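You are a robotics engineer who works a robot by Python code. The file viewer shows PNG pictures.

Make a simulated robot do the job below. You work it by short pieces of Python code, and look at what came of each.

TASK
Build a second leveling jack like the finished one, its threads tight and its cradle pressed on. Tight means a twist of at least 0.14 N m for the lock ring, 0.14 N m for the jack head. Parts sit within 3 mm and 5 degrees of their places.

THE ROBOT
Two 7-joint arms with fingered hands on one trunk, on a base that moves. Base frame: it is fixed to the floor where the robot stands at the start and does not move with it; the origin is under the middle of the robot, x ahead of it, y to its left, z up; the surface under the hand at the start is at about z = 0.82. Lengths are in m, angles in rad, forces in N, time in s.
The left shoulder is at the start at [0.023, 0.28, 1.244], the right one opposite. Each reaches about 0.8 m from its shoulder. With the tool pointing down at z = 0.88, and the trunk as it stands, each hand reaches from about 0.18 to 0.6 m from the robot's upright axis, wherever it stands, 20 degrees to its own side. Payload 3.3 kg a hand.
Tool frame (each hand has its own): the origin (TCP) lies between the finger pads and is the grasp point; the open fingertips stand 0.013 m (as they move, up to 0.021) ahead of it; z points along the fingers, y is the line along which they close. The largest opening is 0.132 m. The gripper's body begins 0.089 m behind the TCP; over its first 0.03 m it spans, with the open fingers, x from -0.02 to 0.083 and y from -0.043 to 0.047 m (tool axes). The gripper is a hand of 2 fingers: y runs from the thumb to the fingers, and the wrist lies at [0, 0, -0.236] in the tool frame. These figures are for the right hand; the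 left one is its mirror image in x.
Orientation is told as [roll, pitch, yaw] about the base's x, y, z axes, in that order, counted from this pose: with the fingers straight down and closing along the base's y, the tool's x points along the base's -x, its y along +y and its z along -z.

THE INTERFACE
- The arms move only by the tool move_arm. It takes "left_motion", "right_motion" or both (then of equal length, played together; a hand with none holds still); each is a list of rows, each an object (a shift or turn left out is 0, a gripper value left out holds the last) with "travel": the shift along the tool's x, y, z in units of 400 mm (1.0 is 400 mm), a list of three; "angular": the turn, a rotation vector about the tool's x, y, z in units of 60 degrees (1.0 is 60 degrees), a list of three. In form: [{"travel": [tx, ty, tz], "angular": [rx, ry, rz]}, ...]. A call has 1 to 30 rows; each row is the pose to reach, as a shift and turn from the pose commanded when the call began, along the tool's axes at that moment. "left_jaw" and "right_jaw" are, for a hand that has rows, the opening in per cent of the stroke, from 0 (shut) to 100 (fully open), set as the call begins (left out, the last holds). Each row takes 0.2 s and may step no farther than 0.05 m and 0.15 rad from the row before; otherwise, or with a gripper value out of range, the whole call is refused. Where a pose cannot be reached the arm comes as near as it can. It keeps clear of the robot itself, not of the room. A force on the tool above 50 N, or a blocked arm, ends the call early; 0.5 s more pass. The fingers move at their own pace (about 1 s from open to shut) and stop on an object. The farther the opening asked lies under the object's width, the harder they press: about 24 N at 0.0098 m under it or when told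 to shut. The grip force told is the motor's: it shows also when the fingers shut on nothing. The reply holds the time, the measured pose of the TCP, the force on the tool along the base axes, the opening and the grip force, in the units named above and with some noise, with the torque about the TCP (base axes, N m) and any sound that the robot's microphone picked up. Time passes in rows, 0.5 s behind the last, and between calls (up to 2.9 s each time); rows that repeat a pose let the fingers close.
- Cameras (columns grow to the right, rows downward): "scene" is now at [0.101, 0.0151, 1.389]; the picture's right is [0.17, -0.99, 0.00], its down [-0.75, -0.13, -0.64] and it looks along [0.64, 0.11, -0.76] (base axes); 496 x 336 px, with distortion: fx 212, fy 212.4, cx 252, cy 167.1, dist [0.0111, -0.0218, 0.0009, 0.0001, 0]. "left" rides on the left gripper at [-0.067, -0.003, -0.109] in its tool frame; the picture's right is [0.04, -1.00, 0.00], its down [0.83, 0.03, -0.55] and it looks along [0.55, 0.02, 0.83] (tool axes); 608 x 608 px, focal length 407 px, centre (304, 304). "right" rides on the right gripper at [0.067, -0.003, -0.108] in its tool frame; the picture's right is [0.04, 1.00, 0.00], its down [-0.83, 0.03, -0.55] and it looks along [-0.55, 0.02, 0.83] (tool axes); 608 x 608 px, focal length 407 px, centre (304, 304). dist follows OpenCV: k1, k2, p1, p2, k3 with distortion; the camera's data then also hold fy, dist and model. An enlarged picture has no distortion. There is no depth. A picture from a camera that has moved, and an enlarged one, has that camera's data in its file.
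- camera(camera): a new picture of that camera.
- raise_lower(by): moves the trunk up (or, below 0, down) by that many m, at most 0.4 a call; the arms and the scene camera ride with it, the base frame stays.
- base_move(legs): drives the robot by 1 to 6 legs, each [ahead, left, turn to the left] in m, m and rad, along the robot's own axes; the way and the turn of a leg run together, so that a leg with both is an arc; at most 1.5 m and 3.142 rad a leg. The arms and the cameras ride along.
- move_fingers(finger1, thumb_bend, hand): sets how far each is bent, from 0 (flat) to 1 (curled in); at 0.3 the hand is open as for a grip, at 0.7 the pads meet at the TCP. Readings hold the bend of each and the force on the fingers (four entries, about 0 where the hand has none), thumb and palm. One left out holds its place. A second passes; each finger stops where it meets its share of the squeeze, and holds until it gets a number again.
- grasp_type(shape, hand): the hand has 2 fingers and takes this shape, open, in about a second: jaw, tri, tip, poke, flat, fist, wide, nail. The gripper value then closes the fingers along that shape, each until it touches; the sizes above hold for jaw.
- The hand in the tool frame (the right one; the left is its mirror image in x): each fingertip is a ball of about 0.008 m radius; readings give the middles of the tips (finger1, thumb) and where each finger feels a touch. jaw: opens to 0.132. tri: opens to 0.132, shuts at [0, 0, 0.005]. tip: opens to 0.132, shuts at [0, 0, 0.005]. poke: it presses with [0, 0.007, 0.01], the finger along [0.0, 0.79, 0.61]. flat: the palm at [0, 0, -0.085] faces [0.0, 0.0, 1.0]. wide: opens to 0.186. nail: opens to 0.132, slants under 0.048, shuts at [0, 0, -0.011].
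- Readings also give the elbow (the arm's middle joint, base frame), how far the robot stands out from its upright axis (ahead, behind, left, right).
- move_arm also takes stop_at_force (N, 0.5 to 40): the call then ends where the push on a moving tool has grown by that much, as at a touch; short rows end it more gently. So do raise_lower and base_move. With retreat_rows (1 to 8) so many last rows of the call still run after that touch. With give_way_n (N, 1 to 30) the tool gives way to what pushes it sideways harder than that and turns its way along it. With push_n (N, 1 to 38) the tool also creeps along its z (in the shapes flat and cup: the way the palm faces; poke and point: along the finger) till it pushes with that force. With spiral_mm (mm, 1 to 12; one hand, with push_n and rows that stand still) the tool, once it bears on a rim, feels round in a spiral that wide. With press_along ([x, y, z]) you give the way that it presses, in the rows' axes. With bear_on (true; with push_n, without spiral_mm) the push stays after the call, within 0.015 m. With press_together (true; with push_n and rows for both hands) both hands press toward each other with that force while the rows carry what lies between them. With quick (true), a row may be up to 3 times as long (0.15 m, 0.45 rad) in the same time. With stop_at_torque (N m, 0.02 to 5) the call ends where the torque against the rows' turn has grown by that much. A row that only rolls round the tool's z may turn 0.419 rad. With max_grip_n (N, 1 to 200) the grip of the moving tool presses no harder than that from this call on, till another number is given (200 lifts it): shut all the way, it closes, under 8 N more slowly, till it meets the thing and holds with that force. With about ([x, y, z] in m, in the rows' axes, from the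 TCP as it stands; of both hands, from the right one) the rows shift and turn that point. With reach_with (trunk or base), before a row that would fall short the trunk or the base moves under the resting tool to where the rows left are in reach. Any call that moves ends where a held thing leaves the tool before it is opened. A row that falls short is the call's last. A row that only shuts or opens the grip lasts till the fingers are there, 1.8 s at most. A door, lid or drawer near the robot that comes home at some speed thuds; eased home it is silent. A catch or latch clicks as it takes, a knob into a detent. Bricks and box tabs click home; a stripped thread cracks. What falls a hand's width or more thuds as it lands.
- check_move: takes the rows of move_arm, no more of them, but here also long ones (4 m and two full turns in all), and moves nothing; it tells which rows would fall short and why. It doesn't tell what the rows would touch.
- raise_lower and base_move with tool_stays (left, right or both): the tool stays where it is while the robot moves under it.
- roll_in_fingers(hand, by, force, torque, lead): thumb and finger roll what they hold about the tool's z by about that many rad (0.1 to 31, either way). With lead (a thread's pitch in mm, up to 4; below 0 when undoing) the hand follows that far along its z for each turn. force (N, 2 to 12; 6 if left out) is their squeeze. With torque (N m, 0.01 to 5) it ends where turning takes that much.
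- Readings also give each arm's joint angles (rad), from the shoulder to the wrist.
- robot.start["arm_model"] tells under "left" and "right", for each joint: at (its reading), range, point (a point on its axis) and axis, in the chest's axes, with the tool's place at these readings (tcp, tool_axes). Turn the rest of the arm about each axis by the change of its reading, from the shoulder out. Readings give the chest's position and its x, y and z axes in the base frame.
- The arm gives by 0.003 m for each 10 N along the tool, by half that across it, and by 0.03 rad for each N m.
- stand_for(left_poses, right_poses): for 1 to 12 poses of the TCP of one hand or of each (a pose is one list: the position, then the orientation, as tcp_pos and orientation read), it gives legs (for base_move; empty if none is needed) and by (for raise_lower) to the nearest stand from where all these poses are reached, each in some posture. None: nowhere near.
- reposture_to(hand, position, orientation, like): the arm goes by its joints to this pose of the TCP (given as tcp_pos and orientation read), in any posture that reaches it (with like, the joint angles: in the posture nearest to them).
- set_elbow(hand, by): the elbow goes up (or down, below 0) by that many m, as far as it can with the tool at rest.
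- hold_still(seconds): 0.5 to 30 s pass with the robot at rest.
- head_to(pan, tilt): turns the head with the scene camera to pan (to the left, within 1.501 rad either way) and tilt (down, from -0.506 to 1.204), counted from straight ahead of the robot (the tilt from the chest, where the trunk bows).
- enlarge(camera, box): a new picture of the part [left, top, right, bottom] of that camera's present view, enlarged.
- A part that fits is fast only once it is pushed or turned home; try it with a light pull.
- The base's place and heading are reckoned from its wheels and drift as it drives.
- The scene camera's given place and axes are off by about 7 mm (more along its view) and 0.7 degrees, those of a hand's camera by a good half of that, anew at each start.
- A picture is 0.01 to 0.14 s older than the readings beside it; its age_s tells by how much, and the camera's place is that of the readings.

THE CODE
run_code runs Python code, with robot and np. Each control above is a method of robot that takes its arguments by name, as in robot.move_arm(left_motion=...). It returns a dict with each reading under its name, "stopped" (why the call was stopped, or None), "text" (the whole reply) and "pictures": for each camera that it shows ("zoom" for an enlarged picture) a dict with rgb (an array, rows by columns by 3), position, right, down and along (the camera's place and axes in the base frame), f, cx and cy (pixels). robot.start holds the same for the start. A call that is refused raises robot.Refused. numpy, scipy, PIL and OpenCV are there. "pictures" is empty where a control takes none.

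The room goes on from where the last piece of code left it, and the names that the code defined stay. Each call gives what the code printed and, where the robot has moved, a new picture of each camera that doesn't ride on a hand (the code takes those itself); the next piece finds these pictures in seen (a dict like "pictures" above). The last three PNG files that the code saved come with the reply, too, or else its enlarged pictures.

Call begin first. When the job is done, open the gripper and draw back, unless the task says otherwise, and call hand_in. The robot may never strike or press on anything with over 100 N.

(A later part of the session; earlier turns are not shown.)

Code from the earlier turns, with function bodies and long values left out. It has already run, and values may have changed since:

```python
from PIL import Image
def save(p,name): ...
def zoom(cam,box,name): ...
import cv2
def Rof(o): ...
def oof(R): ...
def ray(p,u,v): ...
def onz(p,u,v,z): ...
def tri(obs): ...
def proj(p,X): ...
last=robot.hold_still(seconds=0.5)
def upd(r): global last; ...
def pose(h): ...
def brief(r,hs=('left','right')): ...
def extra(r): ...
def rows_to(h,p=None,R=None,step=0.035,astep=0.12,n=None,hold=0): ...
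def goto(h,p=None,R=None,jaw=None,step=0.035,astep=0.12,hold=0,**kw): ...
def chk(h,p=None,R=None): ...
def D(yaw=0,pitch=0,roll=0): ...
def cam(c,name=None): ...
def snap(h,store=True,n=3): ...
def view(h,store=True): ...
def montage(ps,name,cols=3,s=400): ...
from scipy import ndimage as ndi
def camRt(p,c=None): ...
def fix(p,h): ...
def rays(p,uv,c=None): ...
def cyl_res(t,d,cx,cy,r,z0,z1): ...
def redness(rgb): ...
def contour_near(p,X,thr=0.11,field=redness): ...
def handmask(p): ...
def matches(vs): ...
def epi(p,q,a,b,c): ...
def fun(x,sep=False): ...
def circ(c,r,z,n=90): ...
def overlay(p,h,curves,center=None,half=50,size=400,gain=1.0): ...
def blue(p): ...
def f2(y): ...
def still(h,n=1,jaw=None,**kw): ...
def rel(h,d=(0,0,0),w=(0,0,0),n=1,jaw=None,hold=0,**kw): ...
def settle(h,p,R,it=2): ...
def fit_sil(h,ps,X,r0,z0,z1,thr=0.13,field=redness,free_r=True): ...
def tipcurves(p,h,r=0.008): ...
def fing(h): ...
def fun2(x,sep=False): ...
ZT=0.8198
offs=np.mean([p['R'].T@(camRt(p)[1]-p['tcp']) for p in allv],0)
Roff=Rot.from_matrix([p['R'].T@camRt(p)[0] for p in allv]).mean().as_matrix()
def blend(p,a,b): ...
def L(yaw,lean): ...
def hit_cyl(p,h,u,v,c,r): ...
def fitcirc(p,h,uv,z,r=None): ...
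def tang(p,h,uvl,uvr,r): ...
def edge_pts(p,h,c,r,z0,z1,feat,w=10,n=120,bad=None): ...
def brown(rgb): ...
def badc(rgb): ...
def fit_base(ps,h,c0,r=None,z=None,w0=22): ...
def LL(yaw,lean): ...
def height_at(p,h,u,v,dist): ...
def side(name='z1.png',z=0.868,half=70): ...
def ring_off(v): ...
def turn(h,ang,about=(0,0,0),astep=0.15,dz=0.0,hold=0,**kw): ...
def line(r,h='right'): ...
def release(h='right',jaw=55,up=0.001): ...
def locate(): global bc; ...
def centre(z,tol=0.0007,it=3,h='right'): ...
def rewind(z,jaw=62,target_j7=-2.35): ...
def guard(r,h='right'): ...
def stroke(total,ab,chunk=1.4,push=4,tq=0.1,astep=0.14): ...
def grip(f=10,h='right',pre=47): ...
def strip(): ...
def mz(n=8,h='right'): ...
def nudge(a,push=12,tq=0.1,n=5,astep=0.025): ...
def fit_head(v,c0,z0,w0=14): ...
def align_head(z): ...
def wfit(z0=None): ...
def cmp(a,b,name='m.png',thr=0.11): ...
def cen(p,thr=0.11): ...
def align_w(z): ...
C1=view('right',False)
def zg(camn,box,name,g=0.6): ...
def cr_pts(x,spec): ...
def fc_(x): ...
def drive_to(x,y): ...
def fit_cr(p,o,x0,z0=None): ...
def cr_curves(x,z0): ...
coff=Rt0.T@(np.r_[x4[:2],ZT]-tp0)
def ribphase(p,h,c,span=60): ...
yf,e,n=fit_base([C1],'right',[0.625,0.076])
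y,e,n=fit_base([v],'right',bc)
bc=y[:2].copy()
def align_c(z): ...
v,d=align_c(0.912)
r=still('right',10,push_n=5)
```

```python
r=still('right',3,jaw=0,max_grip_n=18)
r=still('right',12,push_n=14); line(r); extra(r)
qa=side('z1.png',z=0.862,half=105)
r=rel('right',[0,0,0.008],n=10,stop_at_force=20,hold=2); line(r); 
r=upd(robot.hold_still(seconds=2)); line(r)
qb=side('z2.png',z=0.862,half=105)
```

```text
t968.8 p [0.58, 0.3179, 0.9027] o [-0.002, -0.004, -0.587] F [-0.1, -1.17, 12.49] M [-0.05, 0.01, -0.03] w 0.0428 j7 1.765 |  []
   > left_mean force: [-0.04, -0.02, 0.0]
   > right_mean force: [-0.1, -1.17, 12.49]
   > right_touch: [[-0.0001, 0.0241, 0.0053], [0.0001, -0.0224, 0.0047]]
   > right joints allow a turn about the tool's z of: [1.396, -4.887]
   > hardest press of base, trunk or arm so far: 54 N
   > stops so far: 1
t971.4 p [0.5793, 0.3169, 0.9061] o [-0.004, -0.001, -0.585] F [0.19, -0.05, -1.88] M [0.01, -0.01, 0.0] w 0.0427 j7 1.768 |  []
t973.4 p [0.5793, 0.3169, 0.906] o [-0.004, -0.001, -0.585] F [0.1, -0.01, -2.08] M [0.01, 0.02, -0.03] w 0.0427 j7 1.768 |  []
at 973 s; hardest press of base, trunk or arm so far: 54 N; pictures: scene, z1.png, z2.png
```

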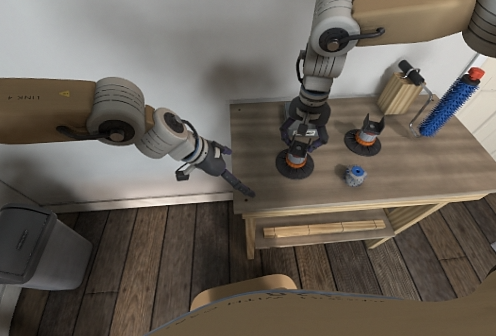

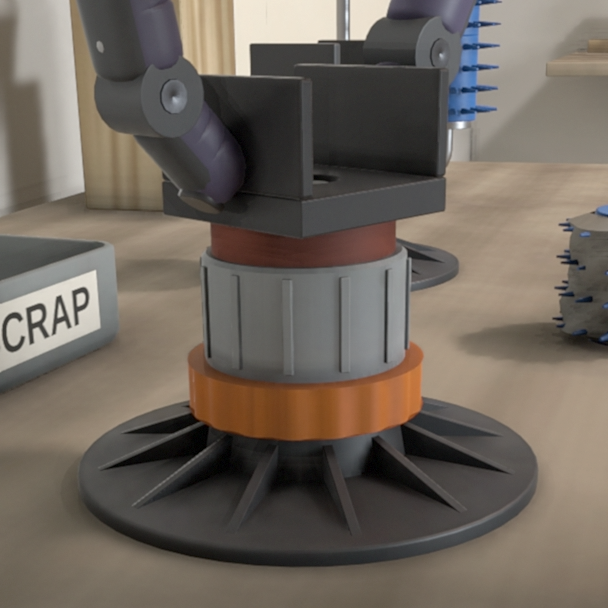

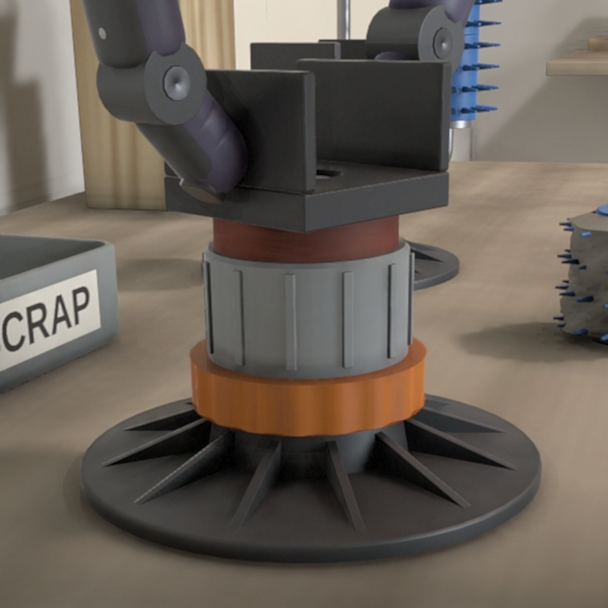

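```python
r=rel('right',[0,0,-0.006],n=10,stop_at_force=4); line(r)
r=still('right',4,jaw=50); line(r); fing('right')
r=rel('right',[0,0,0.07],n=7); line(r)
qa=side('z1.png',z=0.865,half=105)
r=goto('right',[0.50,0.21,1.0],L(0.0,0.1),jaw=100,step=0.025)
r=goto('left',[0.52,0.56,0.93],LL(-1.2,0.5)); r=goto('left',[0.45,0.72,1.03],LL(-0.4,0.1))
r=goto('right',[0.42,0.20,0.96],L(0.0,0.55),step=0.02); line(r); print(r['right_joint angles'])
FV=view('right',False); Image.fromarray(FV['rgb'][::-1,::-1]).save('right.png')
```

```text
t975.1 p [0.5786, 0.3163, 0.904] o [-0.004, -0.001, -0.585] F [-0.7, 0.2, 1.5] M [0.02, 0.0, 0.01] w 0.0427 j7 1.763 | stopped in row 6 (right hand): the force on the tool changed by as much as was asked; the  []
t976.9 p [0.5781, 0.3163, 0.9035] o [-0.004, -0.001, -0.585] F [0.06, 0.05, 0.5] M [-0.02, 0.0, 0.03] w 0.0658 j7 1.766 |  []
   right w 0.0658 g 0.1 tips [[-0.0004, 0.0411, 0.005], [0.001, -0.0419, 0.004]] ff [0.0, 0.0, 0.0, 0.0, 0.0, 0.0] touch None meanF [0.06, 0.05, 0.5]
t978.7 p [0.5793, 0.3164, 0.9732] o [-0.002, -0.001, -0.585] F [0.5, -0.1, -0.1] M [0.0, 0.01, 0.02] w 0.0658 j7 1.723 |  []
t984.5 p [0.4639, 0.2054, 0.9814] o [-0.001, -0.308, 0.0] F [-0.7, 0.4, 0.7] M [0.01, -0.02, -0.02] w 0.1316 j7 1.489 |  []
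[2.421, 0.977, -2.119, 2.519, -1.288, 0.07, 1.489]
at 985 s; hardest press of base, trunk or arm so far: 54 N; pictures: scene, z1.png, right.png
```

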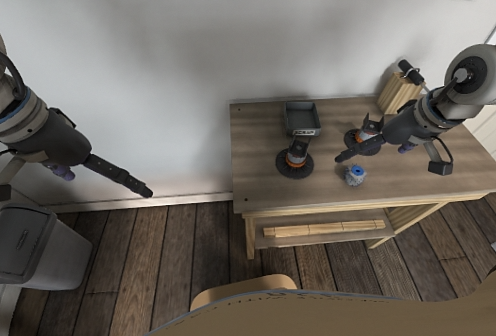

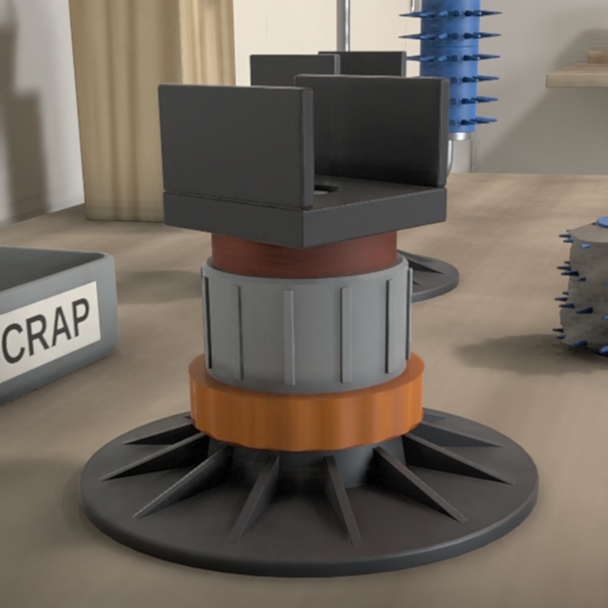

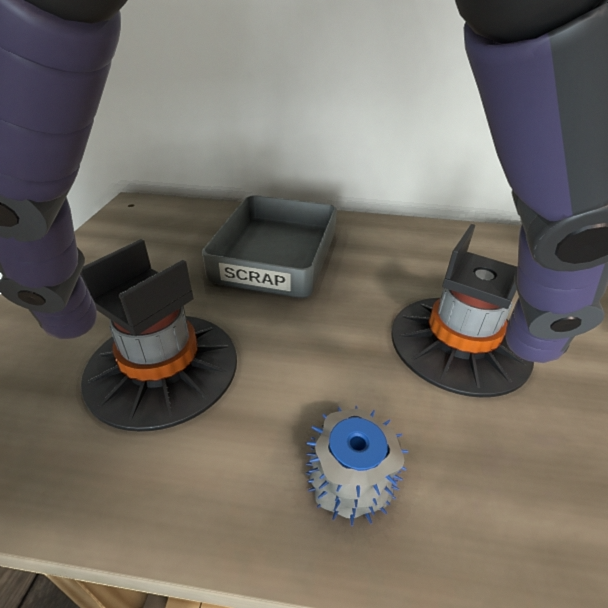

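```python
r=goto('right',[0.50,0.195,1.0],L(0.0,0.25),step=0.02); line(r)
r=goto('right',[0.50,0.22,0.99],L(0.45,0.25),step=0.02); A=view('right',False); ya,e,n=fit_base([A],'right',[0.579,0.317]); print(ya,e,n)
u=proj(fix(A,'right'),np.r_[ya[:2],0.865])[0]; zA=robot.enlarge(camera='right',box=[int(u[0]-100),int(u[1]-100),int(u[0]+100),int(u[1]+100)])['pictures']['zoom']
r=goto('right',[0.50,0.15,0.99],L(-0.4,0.25),step=0.02); B=view('right',False); yb,e,n=fit_base([B],'right',[0.623,0.076]); print(yb,e,n)
u=proj(fix(B,'right'),np.r_[yb[:2],0.865])[0]; zB=robot.enlarge(camera='right',box=[int(u[0]-100),int(u[1]-100),int(u[0]+100),int(u[1]+100)])['pictures']['zoom']
def model(c,a): return [circ(c,0.0574,ZT+0.0035),circ(c,0.029,0.849),circ(c,0.0243,0.874,60),circ(c,0.008,0.8895,24)]+cr_curves([c[0],c[1],a],0.882)[:2]
oa=overlay(zA,'right',model(ya,np.radians(56.5)),size=640,gain=1.4); ob=overlay(zB,'right',model(yb,np.radians(59.6)),size=640,gain=1.4)
Image.fromarray(np.hstack([oa['rgb'][::-1,::-1],ob['rgb'][::-1,::-1]])).save('m.png')
r=goto('right',[0.46,0.16,1.04],D(0.0),step=0.025); line(r)
r=upd(robot.base_move(legs=[[-0.12,0,0]])); brief(r)
upd(robot.head_to(pan=-0.5,tilt=0.85))
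zoom('scene',[130,80,430,283],'z1.png');
```

```text
t986.1 p [0.4999, 0.1964, 1.0006] o [0.001, -0.251, 0.002] F [-0.6, 0.0, 0.5] M [0.01, 0.0, -0.01] w 0.1316 j7 1.274 |  []
[0.5803 0.317  0.057 ] 0.33 117
[0.6246 0.0737 0.0569] 0.31 119
t992.9 p [0.4596, 0.1594, 1.0401] o [0.0, -0.006, -0.001] F [0.3, 0.5, 0.2] M [0.03, 0.01, 0.02] w 0.1316 j7 1.025 |  []
t 994.5 stopped: None
  left p [0.3268, 0.7188, 1.031] o [-0.003, 0.103, 2.735] F [-0.2, 0.1, -0.2] M [0.04, 0.01, 0.01] w 0.1315 g 0.0
  right p [0.3371, 0.1569, 1.0407] o [0.001, -0.007, -0.003] F [-0.4, 0.1, 0.4] M [0.01, 0.01, 0.01] w 0.1316 g 0.0
at 996 s; hardest press of base, trunk or arm so far: 54 N; pictures: scene, m.png, z1.png
```

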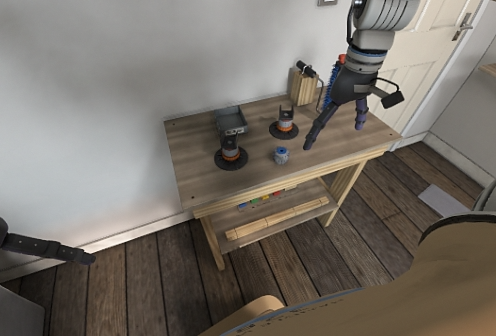

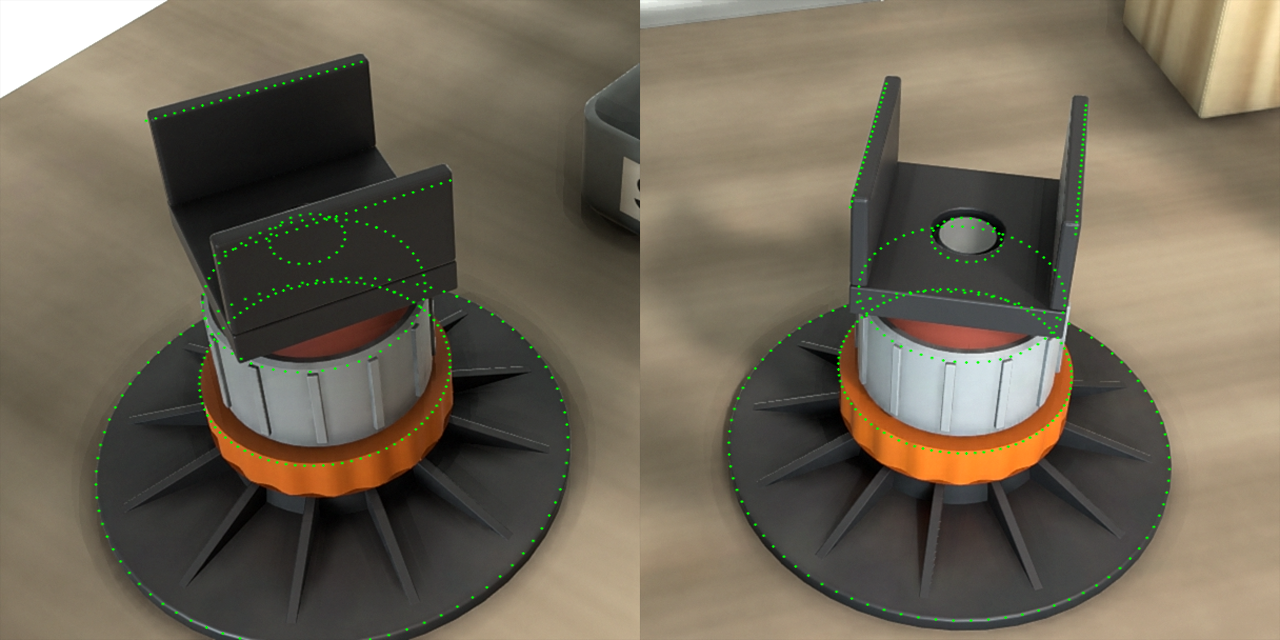

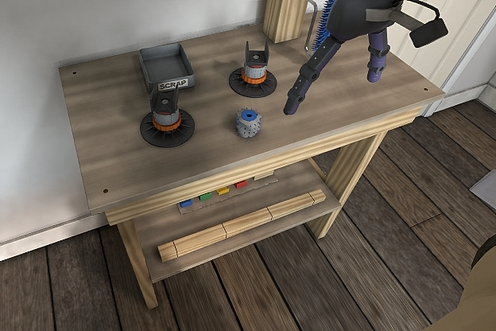

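Request:
hand_in()

```text
Handed in.
```

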